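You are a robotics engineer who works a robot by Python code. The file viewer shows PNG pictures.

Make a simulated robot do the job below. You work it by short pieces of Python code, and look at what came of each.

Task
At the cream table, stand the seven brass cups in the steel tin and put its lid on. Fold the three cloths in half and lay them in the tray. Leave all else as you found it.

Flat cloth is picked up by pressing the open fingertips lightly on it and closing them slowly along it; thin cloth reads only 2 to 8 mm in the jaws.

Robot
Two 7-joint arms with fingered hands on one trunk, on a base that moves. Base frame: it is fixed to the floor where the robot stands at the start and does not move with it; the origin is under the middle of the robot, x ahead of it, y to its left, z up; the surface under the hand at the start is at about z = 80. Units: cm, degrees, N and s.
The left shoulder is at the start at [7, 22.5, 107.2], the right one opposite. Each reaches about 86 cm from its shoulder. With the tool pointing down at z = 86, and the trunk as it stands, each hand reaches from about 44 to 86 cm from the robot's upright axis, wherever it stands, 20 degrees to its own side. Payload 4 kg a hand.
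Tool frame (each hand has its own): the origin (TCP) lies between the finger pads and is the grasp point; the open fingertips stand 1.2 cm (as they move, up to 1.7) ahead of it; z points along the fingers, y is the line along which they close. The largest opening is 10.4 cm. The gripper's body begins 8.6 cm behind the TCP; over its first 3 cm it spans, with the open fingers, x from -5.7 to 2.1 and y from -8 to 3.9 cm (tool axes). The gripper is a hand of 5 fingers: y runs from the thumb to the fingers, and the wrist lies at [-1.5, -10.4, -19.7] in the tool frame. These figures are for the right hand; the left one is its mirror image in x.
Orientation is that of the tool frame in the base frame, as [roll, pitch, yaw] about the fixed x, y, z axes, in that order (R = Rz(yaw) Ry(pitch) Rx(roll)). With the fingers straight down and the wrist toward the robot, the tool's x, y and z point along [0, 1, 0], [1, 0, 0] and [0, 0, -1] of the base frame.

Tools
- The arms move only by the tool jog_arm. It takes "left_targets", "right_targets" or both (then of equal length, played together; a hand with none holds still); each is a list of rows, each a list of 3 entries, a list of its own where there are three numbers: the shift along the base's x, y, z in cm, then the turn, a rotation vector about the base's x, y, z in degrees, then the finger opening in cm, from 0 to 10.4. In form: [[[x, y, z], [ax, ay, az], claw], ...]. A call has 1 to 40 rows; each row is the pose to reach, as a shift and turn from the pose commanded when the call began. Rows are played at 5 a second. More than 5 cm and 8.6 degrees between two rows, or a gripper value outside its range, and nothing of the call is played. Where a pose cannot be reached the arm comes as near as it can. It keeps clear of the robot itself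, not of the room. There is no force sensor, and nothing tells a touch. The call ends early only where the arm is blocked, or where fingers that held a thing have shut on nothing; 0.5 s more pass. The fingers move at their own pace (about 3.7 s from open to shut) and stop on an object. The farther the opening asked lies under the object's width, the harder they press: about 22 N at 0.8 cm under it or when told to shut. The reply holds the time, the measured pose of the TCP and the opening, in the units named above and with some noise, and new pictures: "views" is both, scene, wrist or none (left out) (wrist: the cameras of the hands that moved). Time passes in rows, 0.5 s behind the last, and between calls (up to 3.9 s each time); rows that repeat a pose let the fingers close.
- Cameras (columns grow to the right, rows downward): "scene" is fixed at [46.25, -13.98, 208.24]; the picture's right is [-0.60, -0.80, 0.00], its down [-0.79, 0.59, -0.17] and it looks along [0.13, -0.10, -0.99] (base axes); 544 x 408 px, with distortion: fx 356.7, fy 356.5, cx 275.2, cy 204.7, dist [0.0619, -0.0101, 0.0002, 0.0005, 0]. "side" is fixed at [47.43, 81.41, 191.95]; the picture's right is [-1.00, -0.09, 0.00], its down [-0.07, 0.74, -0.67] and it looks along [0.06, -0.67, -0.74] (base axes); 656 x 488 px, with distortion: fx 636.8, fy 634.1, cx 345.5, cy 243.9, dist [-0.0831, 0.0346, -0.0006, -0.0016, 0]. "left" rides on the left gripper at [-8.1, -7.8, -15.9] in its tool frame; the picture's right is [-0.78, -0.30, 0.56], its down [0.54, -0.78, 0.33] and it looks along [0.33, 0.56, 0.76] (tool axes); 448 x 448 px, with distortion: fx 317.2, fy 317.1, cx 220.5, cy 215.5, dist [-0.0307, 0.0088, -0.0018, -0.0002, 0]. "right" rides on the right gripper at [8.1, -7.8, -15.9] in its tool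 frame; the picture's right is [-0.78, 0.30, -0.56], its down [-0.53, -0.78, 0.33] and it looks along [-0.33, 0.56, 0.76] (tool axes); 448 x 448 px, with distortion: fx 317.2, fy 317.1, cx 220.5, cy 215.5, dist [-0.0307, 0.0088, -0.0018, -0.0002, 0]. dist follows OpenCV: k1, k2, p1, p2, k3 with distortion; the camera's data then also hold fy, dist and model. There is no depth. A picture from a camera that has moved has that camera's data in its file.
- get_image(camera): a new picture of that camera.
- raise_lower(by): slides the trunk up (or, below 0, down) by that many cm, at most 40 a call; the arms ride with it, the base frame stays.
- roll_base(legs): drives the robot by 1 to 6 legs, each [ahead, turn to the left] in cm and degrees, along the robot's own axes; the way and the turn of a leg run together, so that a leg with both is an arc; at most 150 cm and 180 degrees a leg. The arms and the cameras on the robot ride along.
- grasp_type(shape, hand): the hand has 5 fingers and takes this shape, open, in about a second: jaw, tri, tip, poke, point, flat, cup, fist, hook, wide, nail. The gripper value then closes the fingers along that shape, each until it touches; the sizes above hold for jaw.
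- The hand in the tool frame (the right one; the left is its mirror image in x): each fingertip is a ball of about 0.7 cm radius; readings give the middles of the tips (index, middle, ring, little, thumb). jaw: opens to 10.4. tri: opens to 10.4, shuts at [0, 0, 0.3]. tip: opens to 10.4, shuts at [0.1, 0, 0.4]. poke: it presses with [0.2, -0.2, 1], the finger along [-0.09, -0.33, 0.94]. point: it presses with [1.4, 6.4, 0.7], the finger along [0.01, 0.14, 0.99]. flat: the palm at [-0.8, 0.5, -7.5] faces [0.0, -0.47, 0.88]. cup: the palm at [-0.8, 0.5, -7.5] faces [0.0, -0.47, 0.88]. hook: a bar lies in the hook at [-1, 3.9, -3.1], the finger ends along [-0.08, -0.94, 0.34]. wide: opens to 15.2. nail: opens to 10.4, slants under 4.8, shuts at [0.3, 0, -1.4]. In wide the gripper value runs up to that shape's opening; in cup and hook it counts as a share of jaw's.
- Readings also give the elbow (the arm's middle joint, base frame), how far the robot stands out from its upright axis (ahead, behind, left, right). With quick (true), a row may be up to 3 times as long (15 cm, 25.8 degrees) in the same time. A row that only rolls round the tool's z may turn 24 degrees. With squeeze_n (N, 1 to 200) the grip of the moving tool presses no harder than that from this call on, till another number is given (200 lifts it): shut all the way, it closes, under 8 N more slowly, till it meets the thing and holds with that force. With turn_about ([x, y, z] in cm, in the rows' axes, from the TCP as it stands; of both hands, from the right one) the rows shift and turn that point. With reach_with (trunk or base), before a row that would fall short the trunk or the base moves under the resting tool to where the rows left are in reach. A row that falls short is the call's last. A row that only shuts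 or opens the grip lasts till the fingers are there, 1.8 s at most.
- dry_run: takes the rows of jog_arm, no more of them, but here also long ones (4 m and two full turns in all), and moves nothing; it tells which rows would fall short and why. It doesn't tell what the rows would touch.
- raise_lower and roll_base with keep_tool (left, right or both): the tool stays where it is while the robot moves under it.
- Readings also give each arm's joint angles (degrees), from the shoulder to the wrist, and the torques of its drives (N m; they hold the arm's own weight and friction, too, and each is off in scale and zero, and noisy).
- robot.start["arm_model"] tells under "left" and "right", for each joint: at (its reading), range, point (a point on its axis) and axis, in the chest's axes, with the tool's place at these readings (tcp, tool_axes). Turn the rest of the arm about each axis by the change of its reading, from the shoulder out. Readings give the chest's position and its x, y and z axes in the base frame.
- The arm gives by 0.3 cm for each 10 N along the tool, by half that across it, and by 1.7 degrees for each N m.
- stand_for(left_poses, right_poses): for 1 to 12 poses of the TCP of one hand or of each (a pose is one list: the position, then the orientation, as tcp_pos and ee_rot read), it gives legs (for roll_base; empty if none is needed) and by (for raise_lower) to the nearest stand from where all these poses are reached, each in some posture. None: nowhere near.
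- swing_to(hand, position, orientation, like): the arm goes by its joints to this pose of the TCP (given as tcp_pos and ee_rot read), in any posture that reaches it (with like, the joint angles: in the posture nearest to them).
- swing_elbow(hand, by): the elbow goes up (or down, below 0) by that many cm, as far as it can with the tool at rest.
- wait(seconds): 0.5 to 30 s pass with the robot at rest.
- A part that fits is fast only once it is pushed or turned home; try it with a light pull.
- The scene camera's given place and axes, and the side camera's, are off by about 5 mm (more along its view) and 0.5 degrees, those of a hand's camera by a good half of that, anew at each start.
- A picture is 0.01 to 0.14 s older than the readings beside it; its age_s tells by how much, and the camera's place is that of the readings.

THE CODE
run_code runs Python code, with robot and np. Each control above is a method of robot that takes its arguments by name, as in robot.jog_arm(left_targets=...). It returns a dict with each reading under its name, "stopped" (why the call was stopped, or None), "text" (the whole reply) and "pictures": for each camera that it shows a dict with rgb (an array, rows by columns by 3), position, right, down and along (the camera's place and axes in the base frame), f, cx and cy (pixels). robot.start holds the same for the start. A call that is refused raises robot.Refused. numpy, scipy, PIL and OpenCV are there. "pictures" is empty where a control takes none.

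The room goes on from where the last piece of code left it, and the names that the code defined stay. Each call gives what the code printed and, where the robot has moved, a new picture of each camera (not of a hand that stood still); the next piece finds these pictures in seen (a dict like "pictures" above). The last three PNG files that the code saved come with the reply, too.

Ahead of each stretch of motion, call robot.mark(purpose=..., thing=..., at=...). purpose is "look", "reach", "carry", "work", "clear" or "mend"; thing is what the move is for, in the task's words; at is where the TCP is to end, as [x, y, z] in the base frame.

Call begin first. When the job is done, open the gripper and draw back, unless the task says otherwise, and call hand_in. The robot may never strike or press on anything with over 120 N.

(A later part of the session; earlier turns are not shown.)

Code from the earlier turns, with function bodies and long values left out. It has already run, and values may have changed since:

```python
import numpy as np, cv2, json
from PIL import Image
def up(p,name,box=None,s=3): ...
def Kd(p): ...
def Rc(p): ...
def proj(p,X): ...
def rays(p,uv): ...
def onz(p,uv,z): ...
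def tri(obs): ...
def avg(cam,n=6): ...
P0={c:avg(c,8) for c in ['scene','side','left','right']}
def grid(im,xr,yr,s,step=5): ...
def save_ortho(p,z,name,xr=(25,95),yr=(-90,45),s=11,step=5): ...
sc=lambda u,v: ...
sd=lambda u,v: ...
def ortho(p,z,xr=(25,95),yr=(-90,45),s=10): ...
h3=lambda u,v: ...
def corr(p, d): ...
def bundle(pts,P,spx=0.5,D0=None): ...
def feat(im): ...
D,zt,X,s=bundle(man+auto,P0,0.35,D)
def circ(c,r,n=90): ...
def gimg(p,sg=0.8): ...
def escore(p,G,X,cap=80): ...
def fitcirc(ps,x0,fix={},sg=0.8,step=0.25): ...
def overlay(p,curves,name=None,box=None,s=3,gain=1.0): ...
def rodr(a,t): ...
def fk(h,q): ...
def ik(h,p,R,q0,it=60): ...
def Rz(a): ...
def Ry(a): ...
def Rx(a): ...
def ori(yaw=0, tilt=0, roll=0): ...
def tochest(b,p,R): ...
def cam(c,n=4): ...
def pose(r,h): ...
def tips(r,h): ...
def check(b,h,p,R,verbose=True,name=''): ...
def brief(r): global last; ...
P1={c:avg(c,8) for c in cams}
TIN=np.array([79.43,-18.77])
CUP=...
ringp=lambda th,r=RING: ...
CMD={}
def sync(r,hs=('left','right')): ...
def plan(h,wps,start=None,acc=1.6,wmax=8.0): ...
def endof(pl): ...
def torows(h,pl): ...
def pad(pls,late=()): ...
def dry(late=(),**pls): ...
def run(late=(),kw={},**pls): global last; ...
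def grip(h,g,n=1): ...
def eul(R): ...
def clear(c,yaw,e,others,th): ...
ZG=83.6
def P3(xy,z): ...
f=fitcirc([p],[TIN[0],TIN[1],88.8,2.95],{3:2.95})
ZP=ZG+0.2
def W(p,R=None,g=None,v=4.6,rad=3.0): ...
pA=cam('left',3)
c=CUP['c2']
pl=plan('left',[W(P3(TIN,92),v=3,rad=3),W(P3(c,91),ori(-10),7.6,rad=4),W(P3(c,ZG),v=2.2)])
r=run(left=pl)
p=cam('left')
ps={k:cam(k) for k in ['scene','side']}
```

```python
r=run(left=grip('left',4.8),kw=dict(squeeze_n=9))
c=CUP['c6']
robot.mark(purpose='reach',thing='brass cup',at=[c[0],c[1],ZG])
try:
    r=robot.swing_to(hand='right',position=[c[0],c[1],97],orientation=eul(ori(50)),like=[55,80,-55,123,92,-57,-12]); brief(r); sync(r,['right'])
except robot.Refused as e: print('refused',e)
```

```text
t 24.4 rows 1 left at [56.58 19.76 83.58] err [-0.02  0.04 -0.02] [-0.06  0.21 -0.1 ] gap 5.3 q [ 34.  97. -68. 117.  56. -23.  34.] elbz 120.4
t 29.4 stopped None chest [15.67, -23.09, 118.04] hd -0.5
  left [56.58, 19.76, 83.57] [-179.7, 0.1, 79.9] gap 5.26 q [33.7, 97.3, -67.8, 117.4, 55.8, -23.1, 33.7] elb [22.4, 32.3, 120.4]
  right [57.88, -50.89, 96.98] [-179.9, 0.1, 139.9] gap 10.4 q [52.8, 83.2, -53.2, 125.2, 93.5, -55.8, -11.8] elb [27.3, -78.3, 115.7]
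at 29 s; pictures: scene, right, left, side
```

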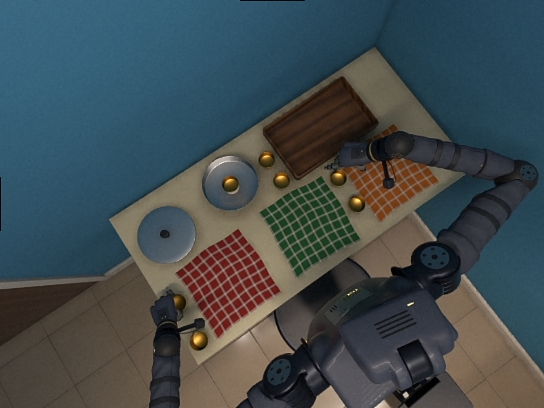

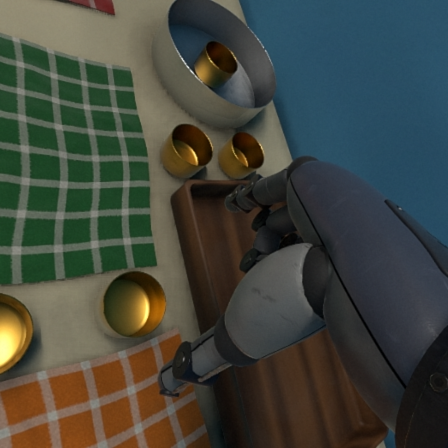

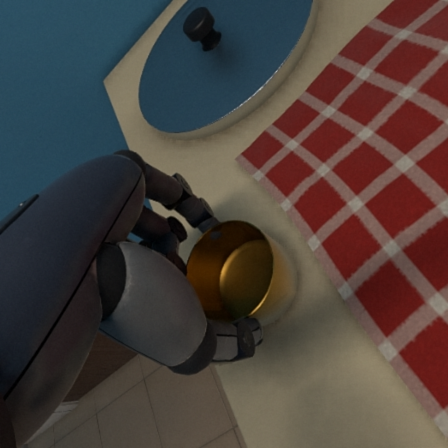

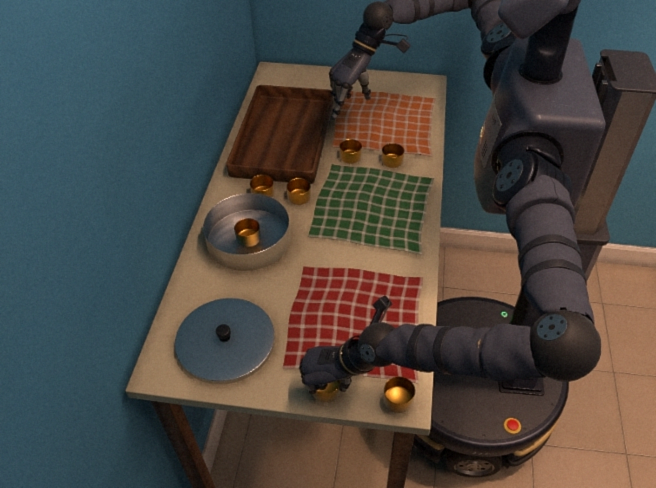

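```python
p=cam('right',6)
for k in ['c4','c5','c6']: print(k,CUP[k],fitcirc([p],[*CUP[k],84.1,2.92],{2:84.1}))
print('tin',fitcirc([p],[*TIN,85.8,9.9],{2:85.8}))
RING=6.42
t=ringp(30); c=CUP['c6']
robot.mark(purpose='carry',thing='brass cup',at=[t[0],t[1],ZP])
pl=plan('left',[W(P3(CMD['left']['p'],92.3),v=3.5,rad=5),W(P3(t,92.3),ori(-58),rad=2),W(P3(t,89),v=2,rad=.5),W(P3(t,ZP),v=1.5)])
pr=plan('right',[W(P3(c,89),None,7.6,v=2),W(P3(c,ZG),v=2)])
dry(left=pl,right=pr)
```

```text
c4 [69.35, -34.2] (array([ 69.23, -34.27,  84.1 ,   2.84]), np.float64(0.958377655334326))
c5 [78.76, -34.5] (array([ 78.63, -34.69,  84.1 ,   2.87]), np.float64(0.9400862555831527))
c6 [57.9, -50.85] (array([ 57.74, -51.09,  84.1 ,   2.95]), np.float64(0.95842516315768))
tin (array([ 79.27, -18.99,  85.8 ,   9.82]), np.float64(0.7748569996294523))
dry: every row is in reach
left fingertips at the last pose, as now bent (base frame): [[86.8, -18.4, 83.4], [85.6, -14.9, 89.7], [86.9, -13.8, 90.4], [87.8, -13.0, 90.8], [83.2, -12.6, 83.5]]
right fingertips at the last pose, as now bent (base frame): [[61.6, -46.4, 83.4], [58.4, -51.7, 88.3], [59.4, -53.0, 89.1], [60.2, -53.7, 89.8], [54.1, -55.4, 83.4]]
at 29 s; pictures: scene, side
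```

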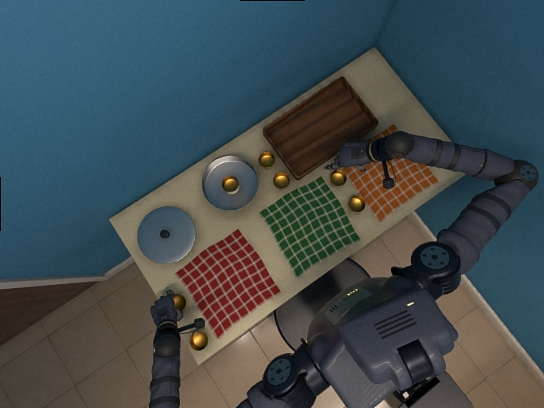

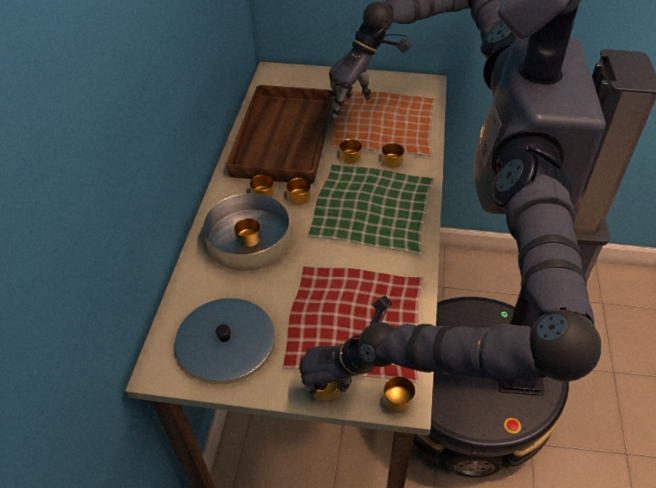

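```python
PICS=[('right',P0['right']),('left',P0['left']),('right',P1['right']),('left',P1['left']),('right',avg('right',6)),('left',avg('left',6))]
CUP['c6']=[57.82,-50.97];c=CUP['c6']
pr=plan('right',[W(P3(c,89),None,7.6,v=2),W(P3(c,ZG),v=2)])
r=run(left=pl,right=pr,late=('right',))
pL=cam('left');pR=cam('right')
print('L',fitcirc([pL],[*t,84.3,2.9],{2:84.3,3:2.9}),t)
print('R',fitcirc([pR],[*c,84.1,2.9],{2:84.1,3:2.9}),c)
a=overlay(pL,[circ(P3(t,84.3),2.9,60),circ(P3(TIN,84.3),2.9,60),circ(P3(TIN,85.8),9.9,150),tips(r,'left')],None,None,2,1.8)
b=overlay(pR,[circ(P3(c,84.1),2.9,60),tips(r,'right')],None,None,2,1.8)
Image.fromarray(np.hstack([a,b])).save('a.png')
```

```text
t 33.6 rows 18 left at [ 85.02 -15.6   83.91] err [ 0.03 -0.04  0.11] [-0.28  0.06 -0.1 ] gap 5.26 q [ 64.  16. -58.  49.  78. -59. -38.] elbz 104.8
t 33.6 rows 18 right at [ 57.8  -50.91  83.59] err [-0.02  0.06 -0.01] [ 0.01 -0.14  0.1 ] gap 7.66 q [ 39.  78. -62. 119.  80. -39. -15.] elbz 112.1
L (array([ 84.91, -15.8 ,  84.3 ,   2.9 ]), np.float64(0.6898180078746288)) [ 84.99 -15.56]
R (array([ 57.7 , -51.09,  84.1 ,   2.9 ]), np.float64(0.6458373137979302)) [57.82, -50.97]
at 34 s; pictures: scene, right, left, side, a.png
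```

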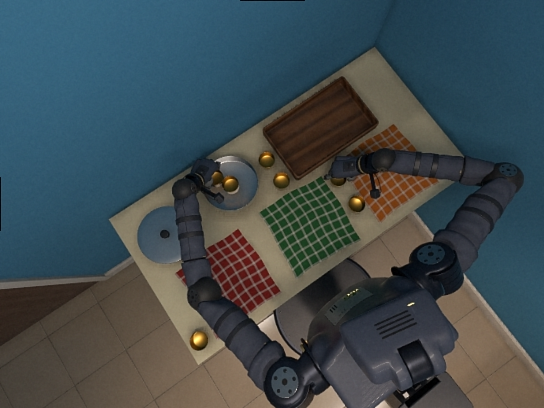

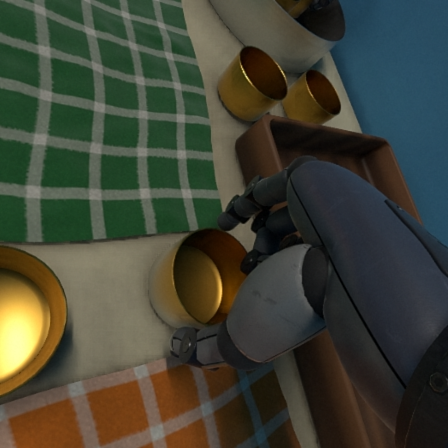

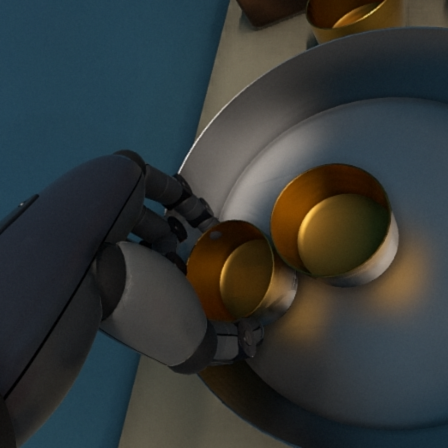

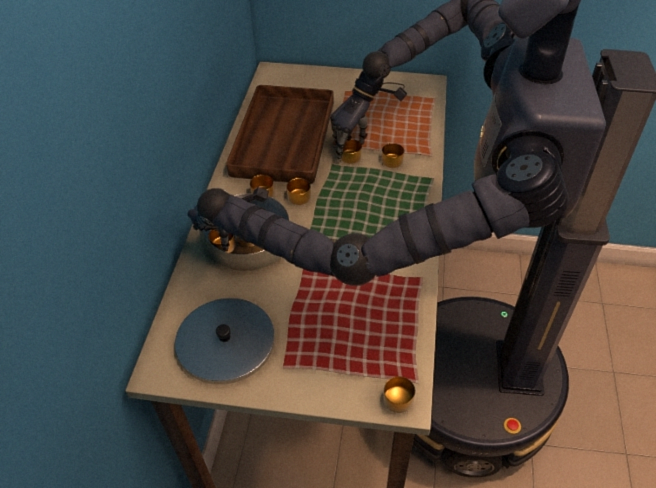

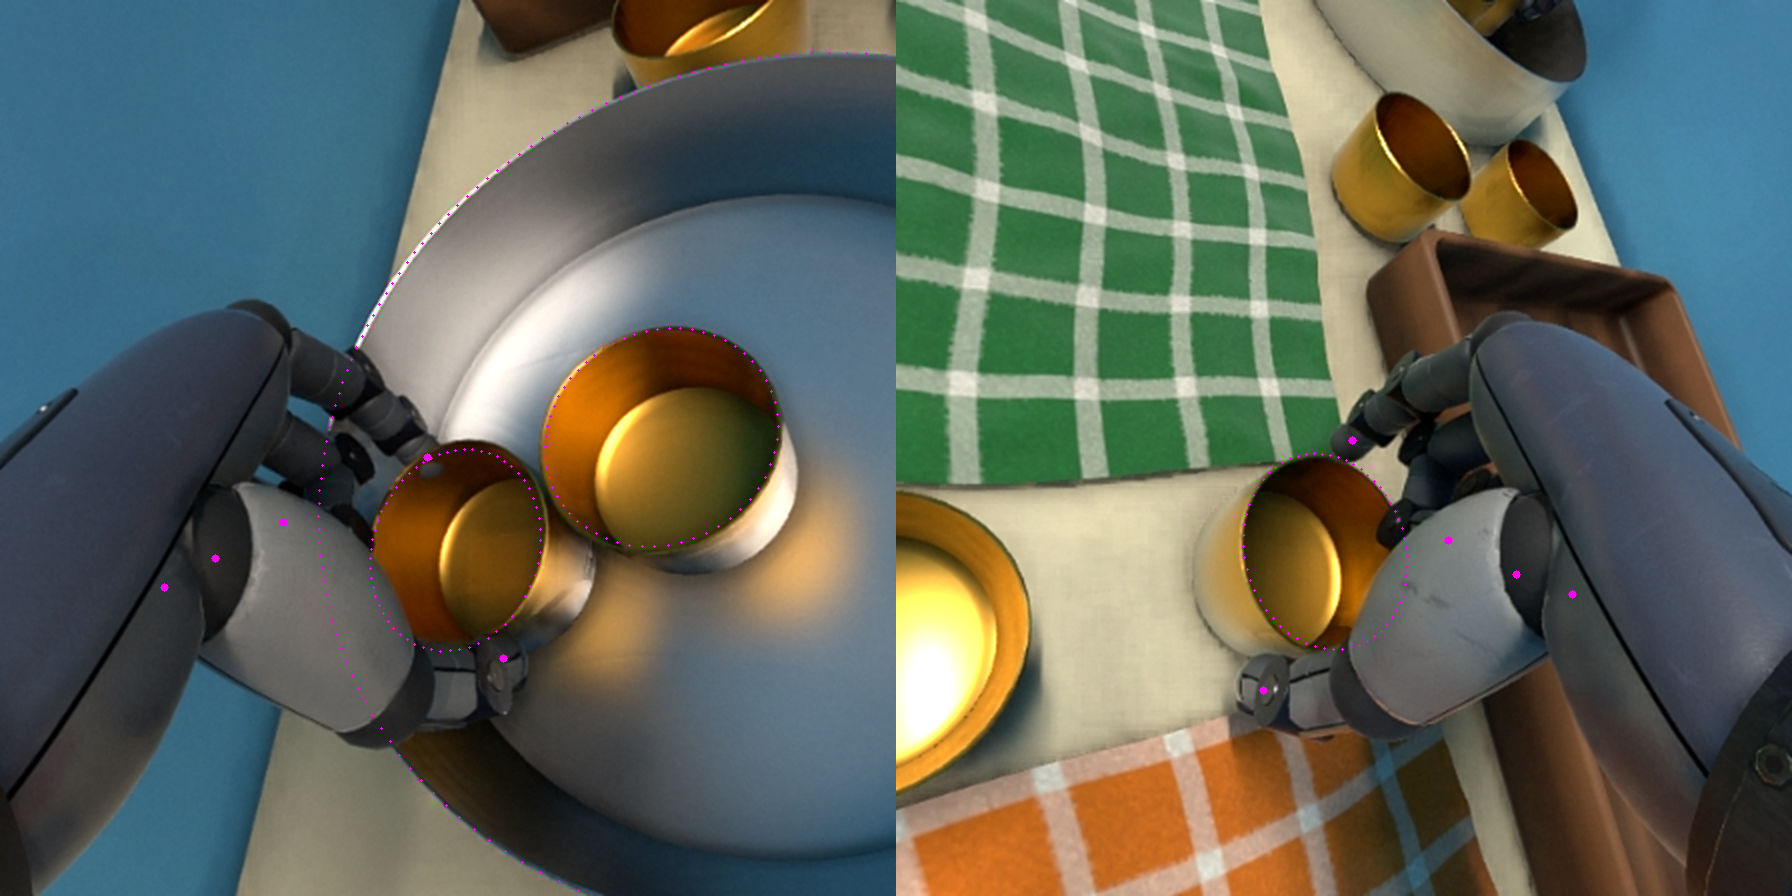

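```python
print({h:(CMD[h]['p'],CMD[h]['g']) for h in CMD},last['time'])
robot.mark(purpose='clear',thing='brass cup',at=list(map(float,CMD['left']['p'])))
r=run(left=grip('left',6.7),right=grip('right',4.8),kw=dict(squeeze_n=9))
PICS+=[('left',avg('left',5)),('right',avg('right',5))]
pL=corr(PICS[-2][1],D['left']);pR=corr(PICS[-1][1],D['right'])
print('30',fitcirc([pL],[*t,84.3,2.9],{2:84.3,3:2.9}),'centre',fitcirc([pL],[*TIN,84.3,2.9],{2:84.3}),'tin',fitcirc([pL],[*TIN,85.8,9.9],{2:85.8,3:9.88}))
print('R',fitcirc([pR],[*c,84.1,2.9],{2:84.1,3:2.9}),CMD['right']['p'],r['right_fingertips'])
```

```text
{'left': (array([ 84.99, -15.56,  83.8 ]), 4.8), 'right': (array([ 57.82, -50.97,  83.6 ]), 7.6)} 33.6
t 34.9 rows 1 left at [ 85.01 -15.57  83.76] err [ 0.02 -0.01 -0.04] [-0.28  0.06 -0.1 ] gap 6.83 q [ 64.  16. -58.  49.  78. -59. -38.] elbz 104.8
t 34.9 rows 1 right at [ 57.84 -50.95  83.59] err [ 0.02  0.02 -0.01] [ 0.01 -0.14  0.1 ] gap 5.23 q [ 39.  78. -62. 119.  80. -39. -15.] elbz 112.1
30 (array([ 84.86, -15.76,  84.3 ,   2.9 ]), np.float64(0.6610692117599141)) centre (array([ 79.47, -18.71,  84.3 ,   3.01]), np.float64(0.8666835775498782)) tin (array([ 79.36, -18.77,  85.8 ,   9.88]), np.float64(0.37866468954275534))
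R (array([ 57.78, -51.02,  84.1 ,   2.9 ]), np.float64(0.635864943910179)) [ 57.82 -50.97  83.6 ] [[-0.02, 3.24, 0.43], [-0.92, -0.38, -5.32], [-2.39, -0.69, -6.06], [-3.59, -0.72, -6.64], [-0.05, -3.47, 0.33]]
at 35 s; pictures: scene, right, left, side
```

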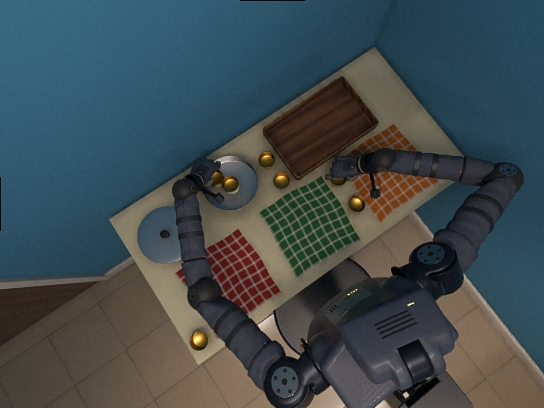

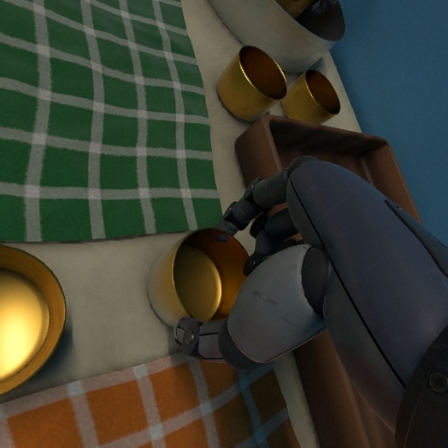

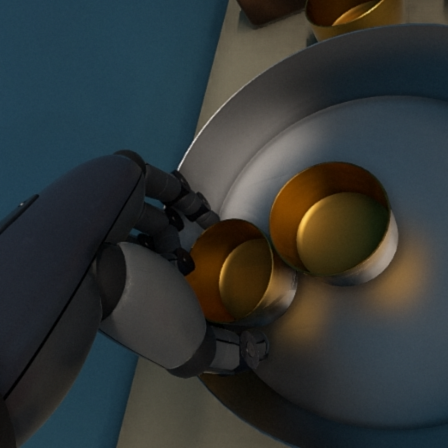

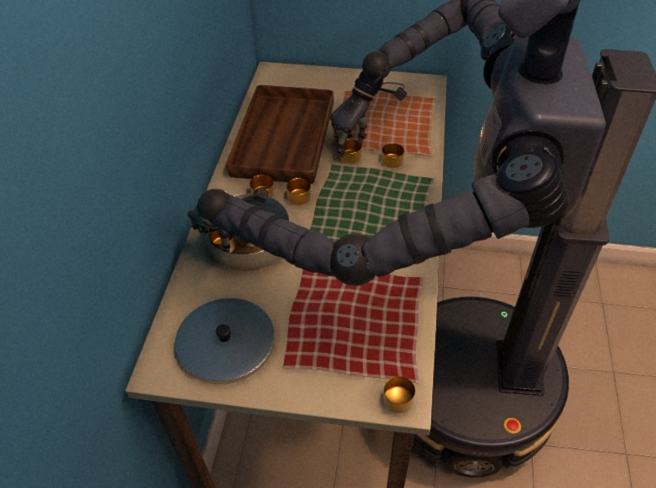

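```python
t=ringp(329,6.42); c=CUP['c1']
robot.mark(purpose='carry',thing='brass cup',at=[t[0],t[1],ZP])
pl=plan('left',[W(P3(CMD['left']['p'],88),v=2.5,rad=.5),W(P3(CMD['left']['p'],92),v=3.5,rad=3),W(P3(c,91),ori(-15),7.6,rad=4),W(P3(c,ZG),v=2.2)])
pr=plan('right',[W(P3(CMD['right']['p'],92.3),v=3.5,rad=3),W(P3(t,92.3),ori(53),rad=2),W(P3(t,89),v=2,rad=.5),W(P3(t,ZP),v=1.5)])
d=dry(left=pl,right=pr,late=('right',))
assert 'every row is in reach' in d['text']
r=run(left=pl,right=pr,late=('right',))
pL=cam('left');pR=cam('right')
print('R',fitcirc([pR],[*t,84.3,2.9],{2:84.3,3:2.9}),t)
print('L',fitcirc([pL],[*c,84.1,2.9],{2:84.1,3:2.9}),c)
a=overlay(pL,[circ(P3(c,84.1),2.9,60),tips(r,'left')],None,None,2,1.8)
b=overlay(pR,[circ(P3(t,84.3),2.9,60),circ(P3(TIN,84.3),2.9,60),circ(P3(ringp(30),84.3),2.9,60),circ(P3(TIN,85.8),9.9,150),tips(r,'right')],None,None,2,1.8)
Image.fromarray(np.hstack([a,b])).save('a.png')
```

```text
dry: every row is in reach
left fingertips at the last pose, as now bent (base frame): [[46.3, 19.5, 83.2], [42.2, 21.5, 88.4], [42.3, 23.2, 89.3], [42.5, 24.4, 89.9], [38.2, 21.7, 83.3]]
right fingertips at the last pose, as now bent (base frame): [[86.9, -19.4, 83.4], [85.4, -22.9, 89.1], [86.5, -24.1, 89.9], [87.4, -24.8, 90.5], [82.8, -24.8, 83.5]]
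t 39.2 rows 19 left at [42.29 20.6  83.57] err [-0.02  0.09 -0.03] [-0.05 -0.19 -0.1 ] gap 7.7 q [  57.  118. -106.  130.   63.   -9.    9.] elbz 125.2
t 39.2 rows 19 right at [ 84.9  -22.    83.93] err [-0.03  0.08  0.13] [ 0.38 -0.16 -0.1 ] gap 5.19 q [ 66.   5. -63.  44.  71. -54. -24.] elbz 105.5
R (array([ 84.87, -21.93,  84.3 ,   2.9 ]), np.float64(0.6373446120276693)) [ 84.93 -22.08]
L (array([42.41, 20.4 , 84.1 ,  2.9 ]), np.float64(0.7522003803734462)) [42.31, 20.51]
at 39 s; pictures: scene, right, left, side, a.png
```

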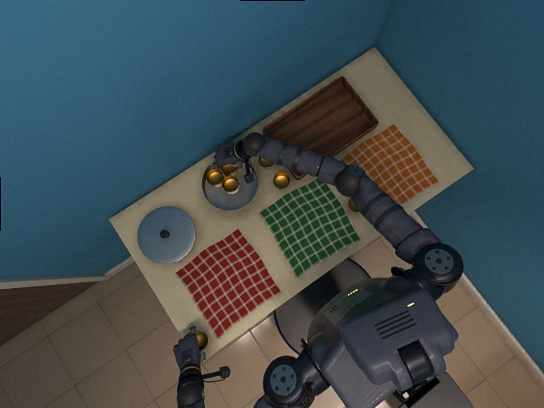

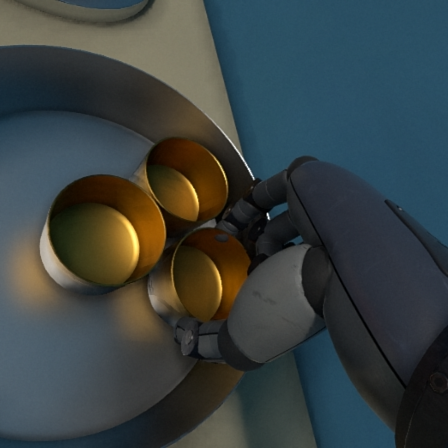

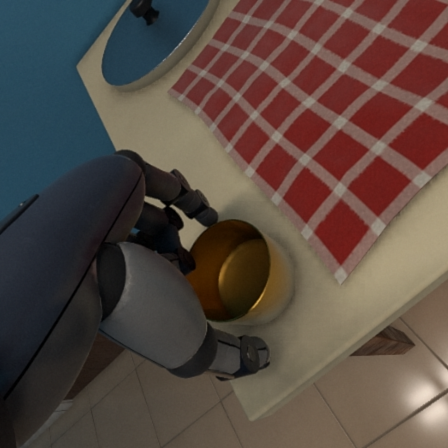

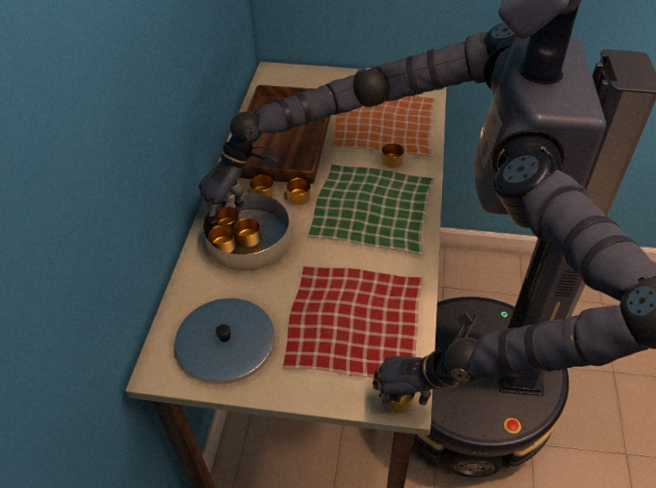

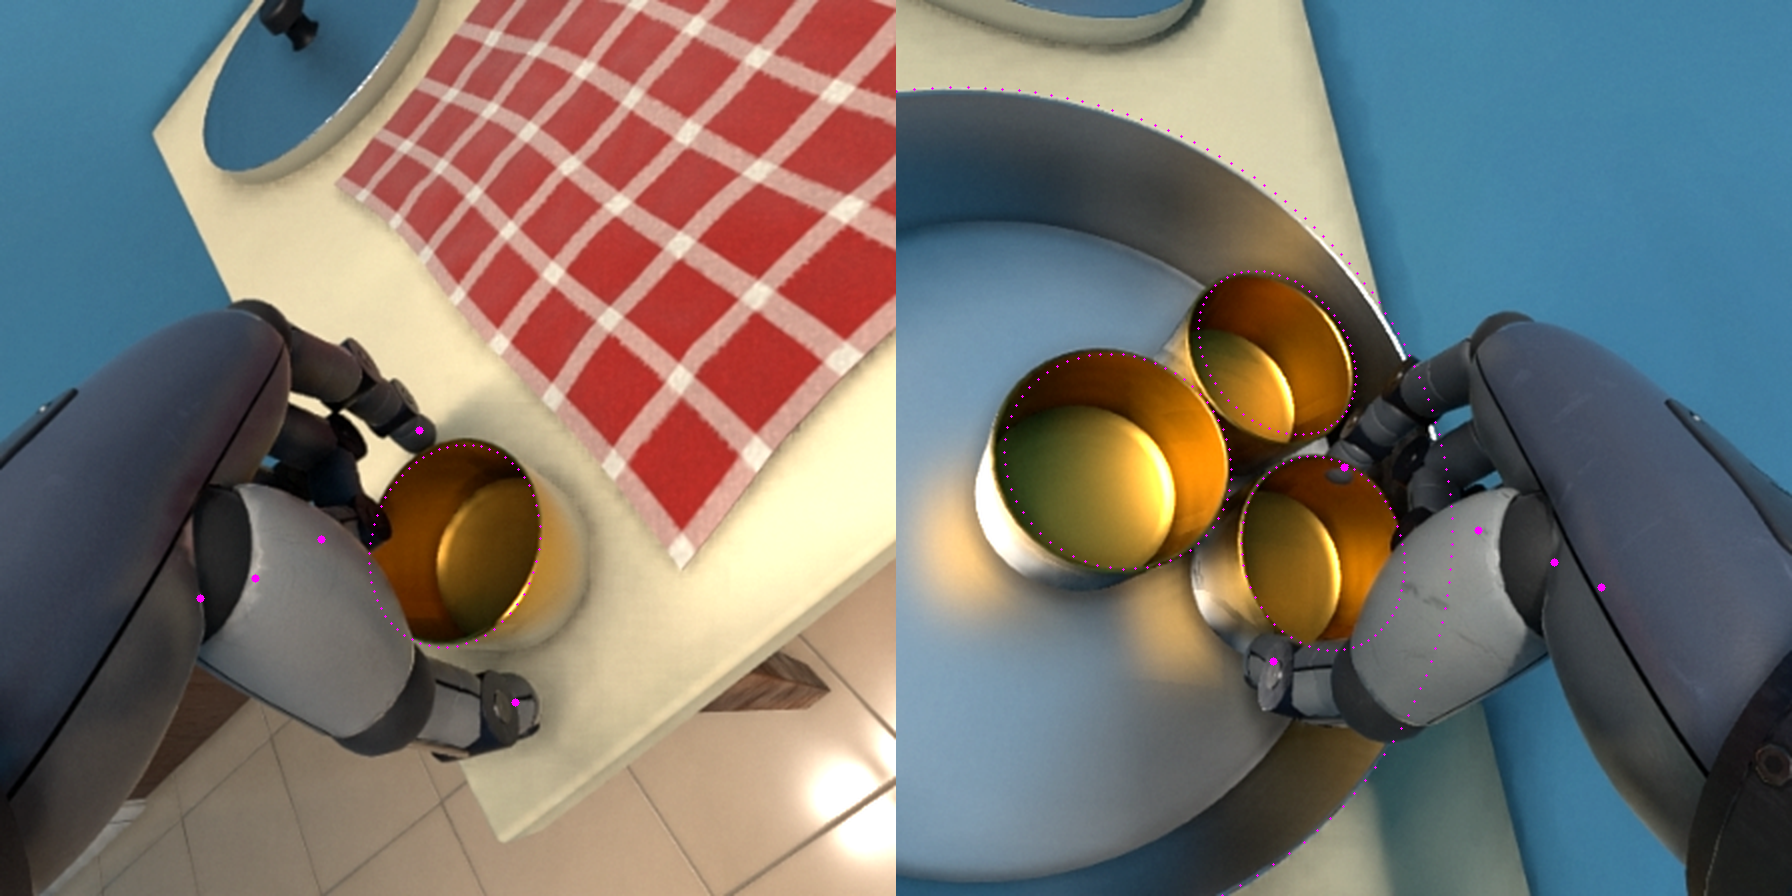

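```python
robot.mark(purpose='clear',thing='brass cup',at=list(map(float,CMD['right']['p'])))
r=run(left=grip('left',4.8),right=grip('right',6.6),kw=dict(squeeze_n=9))
PICS+=[('left',avg('left',5)),('right',avg('right',5))]
CUP['c5']=[78.7,-34.58]; CUP['c4']=[69.28,-34.24]; c=CUP['c5']
robot.mark(purpose='reach',thing='brass cup',at=[c[0],c[1],ZG])
pr=plan('right',[W(P3(CMD['right']['p'],88),v=2.5,rad=.5),W(P3(CMD['right']['p'],91),v=3.5,rad=2),W(P3(c,89.5),ori(-5),7.4,rad=2.5),W(P3(c,ZG),v=2)])
d=dry(right=pr); assert 'every row is in reach' in d['text']
r=run(right=pr)
PICS+=[('right',avg('right',5))]; pR=corr(PICS[-1][1],D['right'])
print('R',fitcirc([pR],[*c,84.1,2.9],{2:84.1,3:2.9}),c)
ps=[cam('scene'),cam('side')]
for th,q in [('c',TIN),(30,ringp(30)),(330,ringp(329))]: print(th,q,fitcirc(ps,[*q,84.3,2.95],{2:84.3,3:2.93},step=.15),fitcirc([pR],[*q,84.3,2.95],{2:84.3,3:2.93},step=.15))
print('tin',fitcirc([pR],[*TIN,85.8,9.9],{2:85.8}))
overlay(pR,[circ(P3(c,84.1),2.9,60),circ(P3(TIN,84.3),2.9,60),circ(P3(ringp(30),84.3),2.9,60),circ(P3(ringp(329),84.3),2.9,60),circ(P3(TIN,85.8),9.9,150),tips(r,'right')],'a.png',None,2,1.8);
```

```text
t 40.7 rows 1 left at [42.33 20.61 83.61] err [0.02 0.1  0.01] [-0.05 -0.19 -0.1 ] gap 5.2 q [  57.  118. -106.  130.   63.   -9.    9.] elbz 125.2
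t 40.7 rows 1 right at [ 84.91 -22.04  83.82] err [-0.02  0.04  0.02] [ 0.22 -0.04 -0.1 ] gap 6.77 q [ 66.   5. -64.  44.  71. -54. -24.] elbz 105.5
dry: every row is in reach
right fingertips at the last pose, as now bent (base frame): [[82.7, -34.9, 83.2], [78.2, -35.4, 88.4], [77.8, -37.0, 89.2], [77.6, -38.1, 89.8], [74.6, -34.1, 83.3]]
t 43.8 rows 13 right at [ 78.74 -34.61  83.54] err [ 0.04 -0.03 -0.06] [-0.12 -0.19 -0.1 ] gap 7.57 q [ 58.  27. -70.  87.  29. -74.  63.] elbz 102.7
R (array([ 79.69, -33.76,  84.1 ,   2.9 ]), np.float64(0.8345381171328236)) [78.7, -34.58]
c [ 79.43 -18.77] (array([ 79.32, -18.86,  84.3 ,   2.93]), np.float64(0.9283900610030098)) (array([ 80.4 , -19.61,  84.3 ,   2.93]), np.float64(0.13596961332946594))
30 [ 84.99 -15.56] (array([ 84.93, -16.17,  84.3 ,   2.93]), np.float64(0.8282716401734388)) (array([ 84.64, -15.95,  84.3 ,   2.93]), np.float64(0.07512504860117618))
330 [ 84.93 -22.08] (array([ 84.84, -22.11,  84.3 ,   2.93]), np.float64(0.8875312234519673)) (array([ 85.1 , -22.14,  84.3 ,   2.93]), np.float64(0.7873506576483696))
tin (array([ 79.25, -19.05,  85.8 ,   9.66]), np.float64(0.32314772867954694))
at 44 s; pictures: scene, right, left, side, a.png
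```

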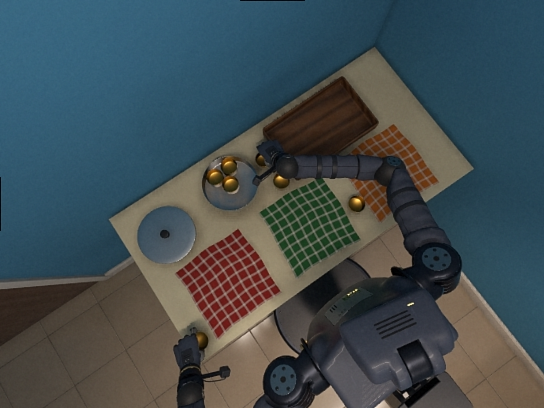

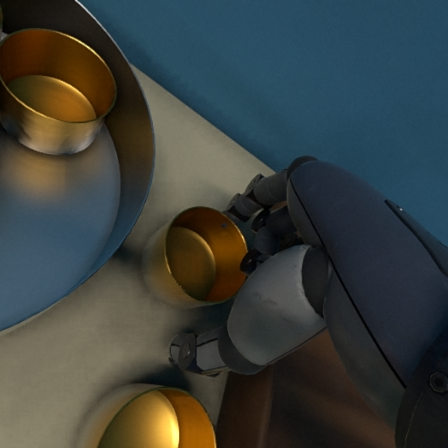

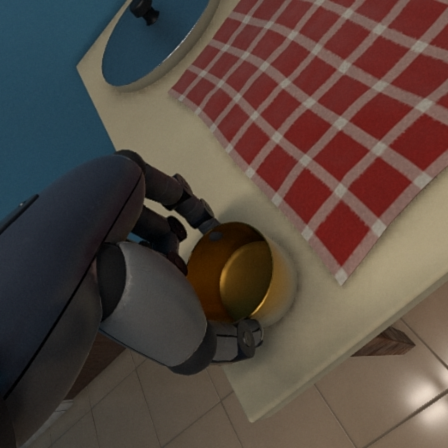

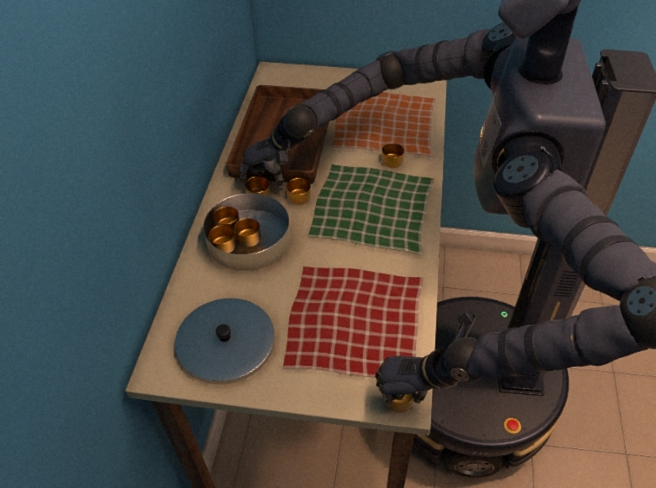

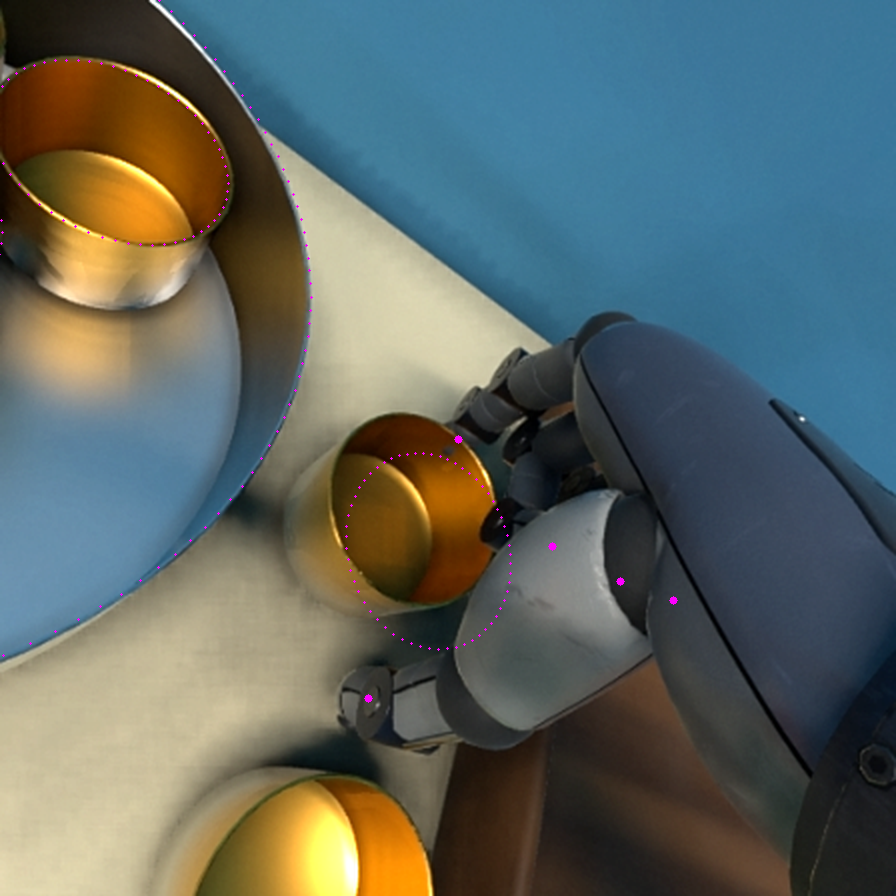

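```python
print(last['right_fingertips'])
for q in pr: print(np.round(q[0],2),round(eul(q[1])[2]-90,1),round(q[2],2))
f=fitcirc([pR],[79.7,-33.8,84.1,2.93],{3:2.93});print(f)
f2=fitcirc(ps,[79.7,-33.8,84.1,2.93],{3:2.93,2:84.1});print(f2)
c5=[79.69,-33.76]
overlay(pR,[circ(P3(c5,84.1),2.93,60),circ(P3(c5,80.2),2.7,60),tips(last,'right')],'a.png',(120,160,300,390),6,2.0)
overlay(ps[1],[circ(P3(c5,84.1),2.93,20),tips(last,'right')],'b.png',(220,130,330,230),10,1.6);
```

```text
[[0.01, 4.38, 0.4], [-0.9, -0.47, -4.71], [-2.53, -0.75, -5.53], [-3.7, -0.8, -6.19], [0.0, -4.5, 0.29]]
[ 84.93 -22.08  85.27] 53.0 6.6
[ 84.93 -22.08  87.72] 53.0 6.6
[ 84.74 -22.47  90.71] 51.2 6.62
[ 83.91 -24.13  90.75] 43.5 6.73
[ 83.06 -25.83  90.55] 35.6 6.84
[ 82.22 -27.53  90.35] 27.7 6.95
[ 81.37 -29.23  90.14] 19.8 7.06
[ 80.52 -30.92  89.94] 12.0 7.17
[ 79.68 -32.62  89.73] 4.1 7.27
[ 78.94 -34.1   88.97] -2.8 7.37
[ 78.7  -34.58  86.74] -5.0 7.4
[ 78.7  -34.58  84.77] -5.0 7.4
[ 78.7  -34.58  83.6 ] -5.0 7.4
(array([ 79.71, -33.75,  84.11,   2.93]), np.float64(0.8473858684078022))
(array([ 79.83, -33.85,  84.1 ,   2.93]), np.float64(0.7613900809614628))
at 44 s; pictures: a.png, b.png
```

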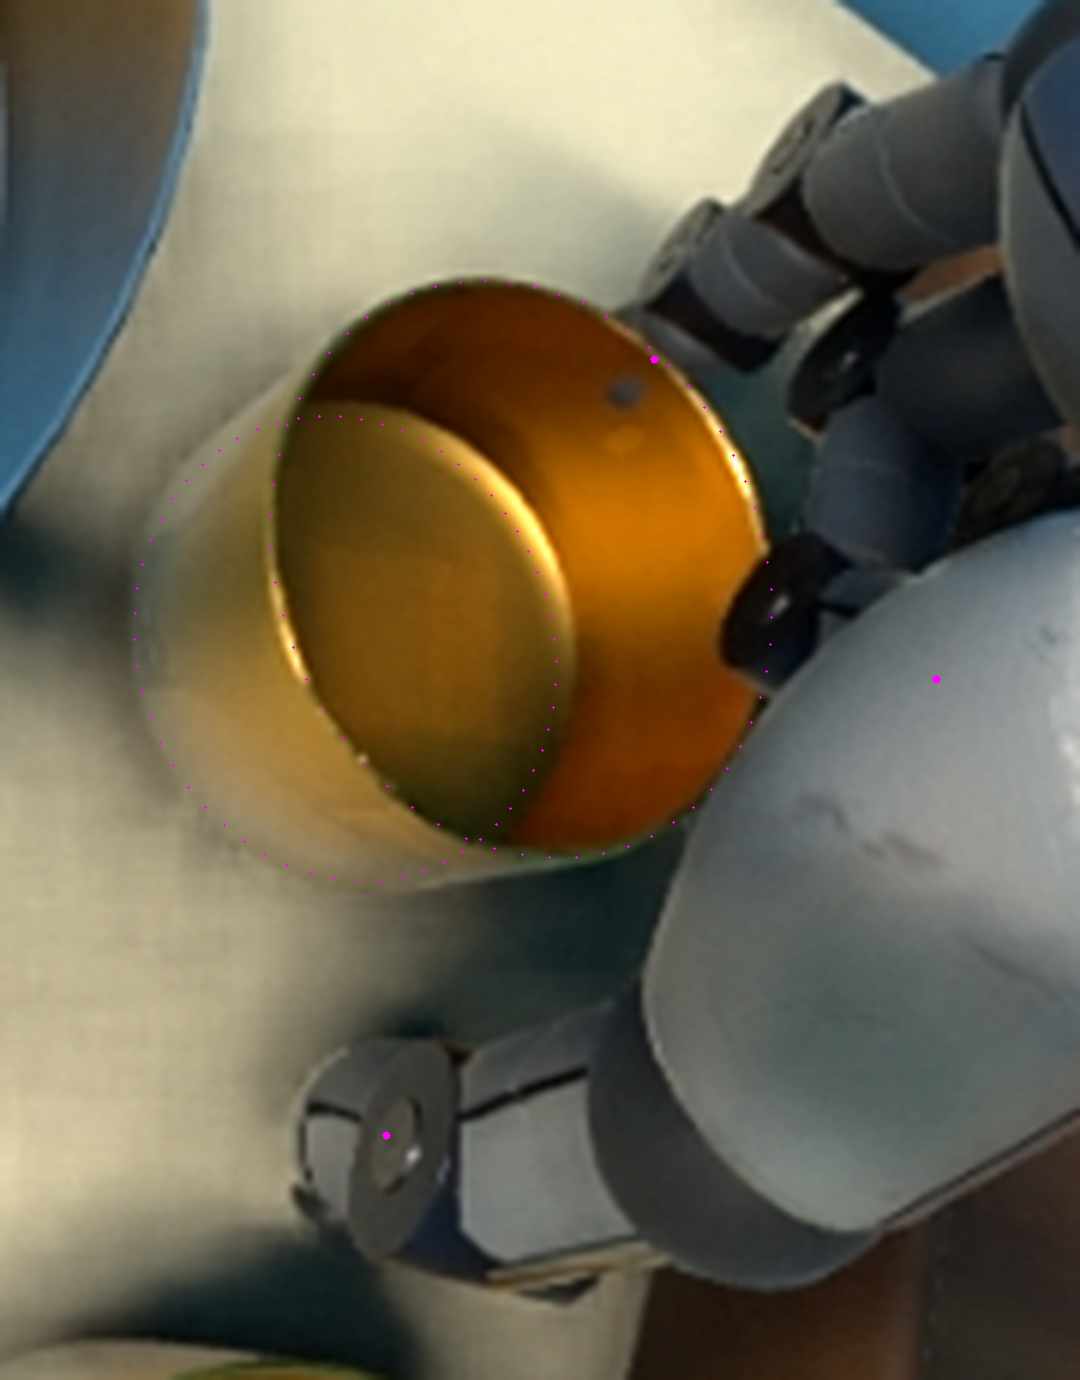

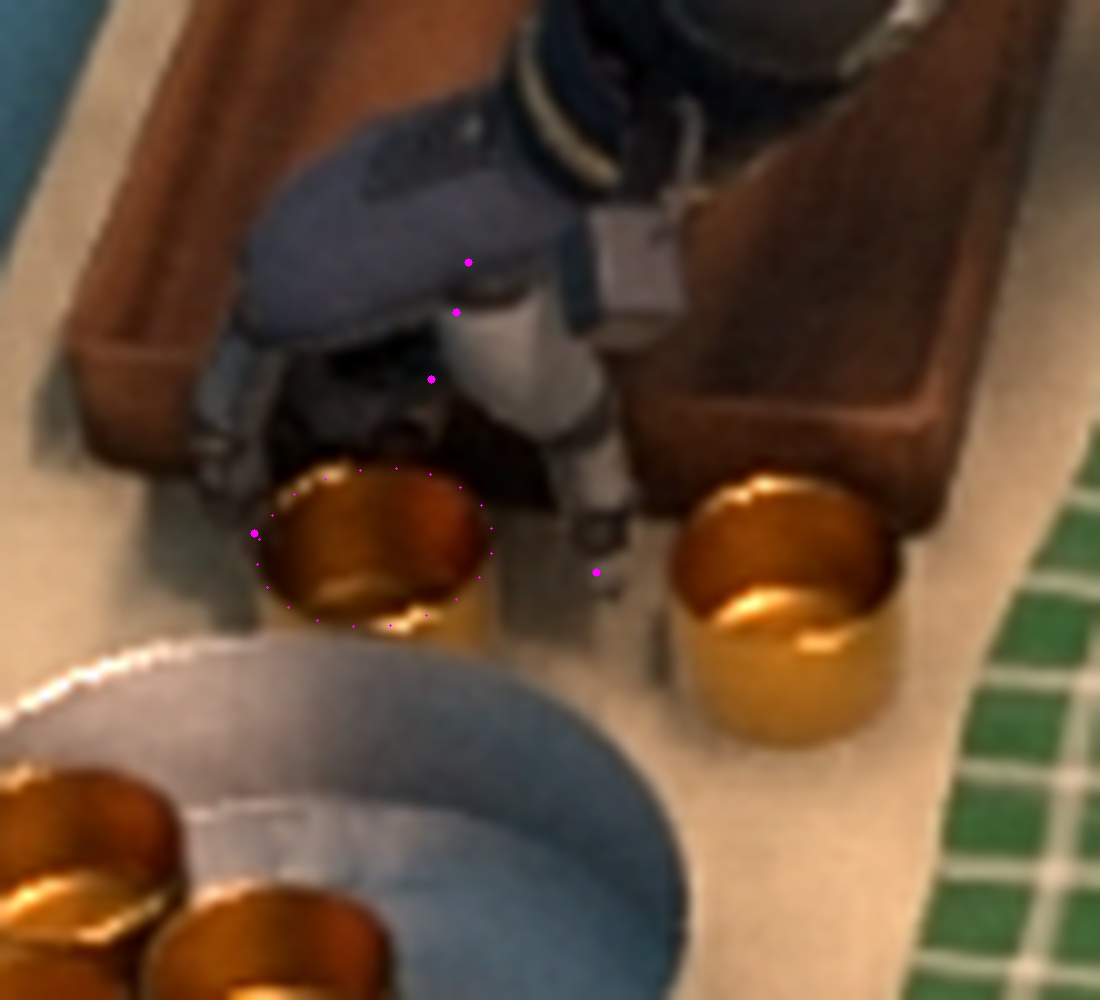

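```python
c=[79.72,-33.77]
robot.mark(purpose='reach',thing='brass cup',at=[c[0],c[1],ZG])
r=run(right=plan('right',[W(P3(c,ZG),v=1)]))
r=run(right=grip('right',4.8),kw=dict(squeeze_n=9))
pR=cam('right'); f,q=fitcirc([pR],[*c,84.1,2.9],{2:84.1,3:2.9}); print(f,q,r['right_fingertips'])
assert 4.95<r['right_finger_gap']<5.6
t=ringp(269,6.42)
robot.mark(purpose='carry',thing='brass cup',at=[t[0],t[1],ZP])
pr=plan('right',[W(P3(c,91.5),v=3,rad=1),W(P3(t,91.5),ori(-7),v=2.5,rad=1),W(P3(t,90.3),v=1)])
r=run(right=pr)
PICS+=[('right',avg('right',5))]; pR=corr(PICS[-1][1],D['right'])
print('held',fitcirc([pR],[*t,90.8,2.9],{2:90.8,3:2.9}),t)
for th,q in [('c',TIN),(30,ringp(30)),(330,ringp(329))]: print(th,q,fitcirc([pR],[*q,84.3,2.95],{2:84.3},step=.15))
print('tin',fitcirc([pR],[*TIN,85.8,9.9],{2:85.8,3:9.88}))
overlay(pR,[circ(P3(t,90.8),2.9,60),circ(P3(TIN,84.3),2.9,60),circ(P3(ringp(30),84.3),2.9,60),circ(P3(ringp(329),84.3),2.9,60),circ(P3(TIN,85.8),9.9,150),tips(r,'right')],'a.png',None,3,1.8);
```

```text
t 44.7 rows 2 right at [ 79.73 -33.75  83.59] err [ 0.01  0.02 -0.01] [-0.01 -0.1   0.  ] gap 7.5 q [ 59.  25. -70.  84.  29. -74.  62.] elbz 102.8
t 46.0 rows 1 right at [ 79.73 -33.75  83.58] err [ 0.01  0.02 -0.02] [-0.12 -0.19  0.  ] gap 4.97 q [ 59.  25. -70.  84.  29. -74.  62.] elbz 102.8
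[ 79.79 -32.61  84.1    2.9 ] 0.8416558100499346 [[-0.03, 3.23, 0.46], [-0.88, -0.33, -5.37], [-2.39, -0.77, -6.22], [-3.51, -0.86, -6.82], [-0.04, -3.17, 0.32]]
t 48.0 rows 8 right at [ 79.37 -25.15  90.3 ] err [0.05 0.04 0.  ] [-0.1   0.01  0.1 ] gap 5.02 q [ 67.  13. -70.  81.  31. -85.  67.] elbz 105.8
held (array([ 79.46, -24.06,  90.8 ,   2.9 ]), np.float64(0.8260466528562912)) [ 79.32 -25.19]
c [ 79.43 -18.77] (array([ 79.25, -18.68,  84.3 ,   2.97]), np.float64(0.9231207387961414))
30 [ 84.99 -15.56] (array([ 84.71, -15.83,  84.3 ,   2.96]), np.float64(0.8807720673534226))
330 [ 84.93 -22.08] (array([ 84.91, -21.97,  84.3 ,   2.9 ]), np.float64(0.6914230481966348))
tin (array([ 79.39, -18.91,  85.8 ,   9.88]), np.float64(0.5232382254043209))
at 48 s; pictures: scene, right, side, a.png
```

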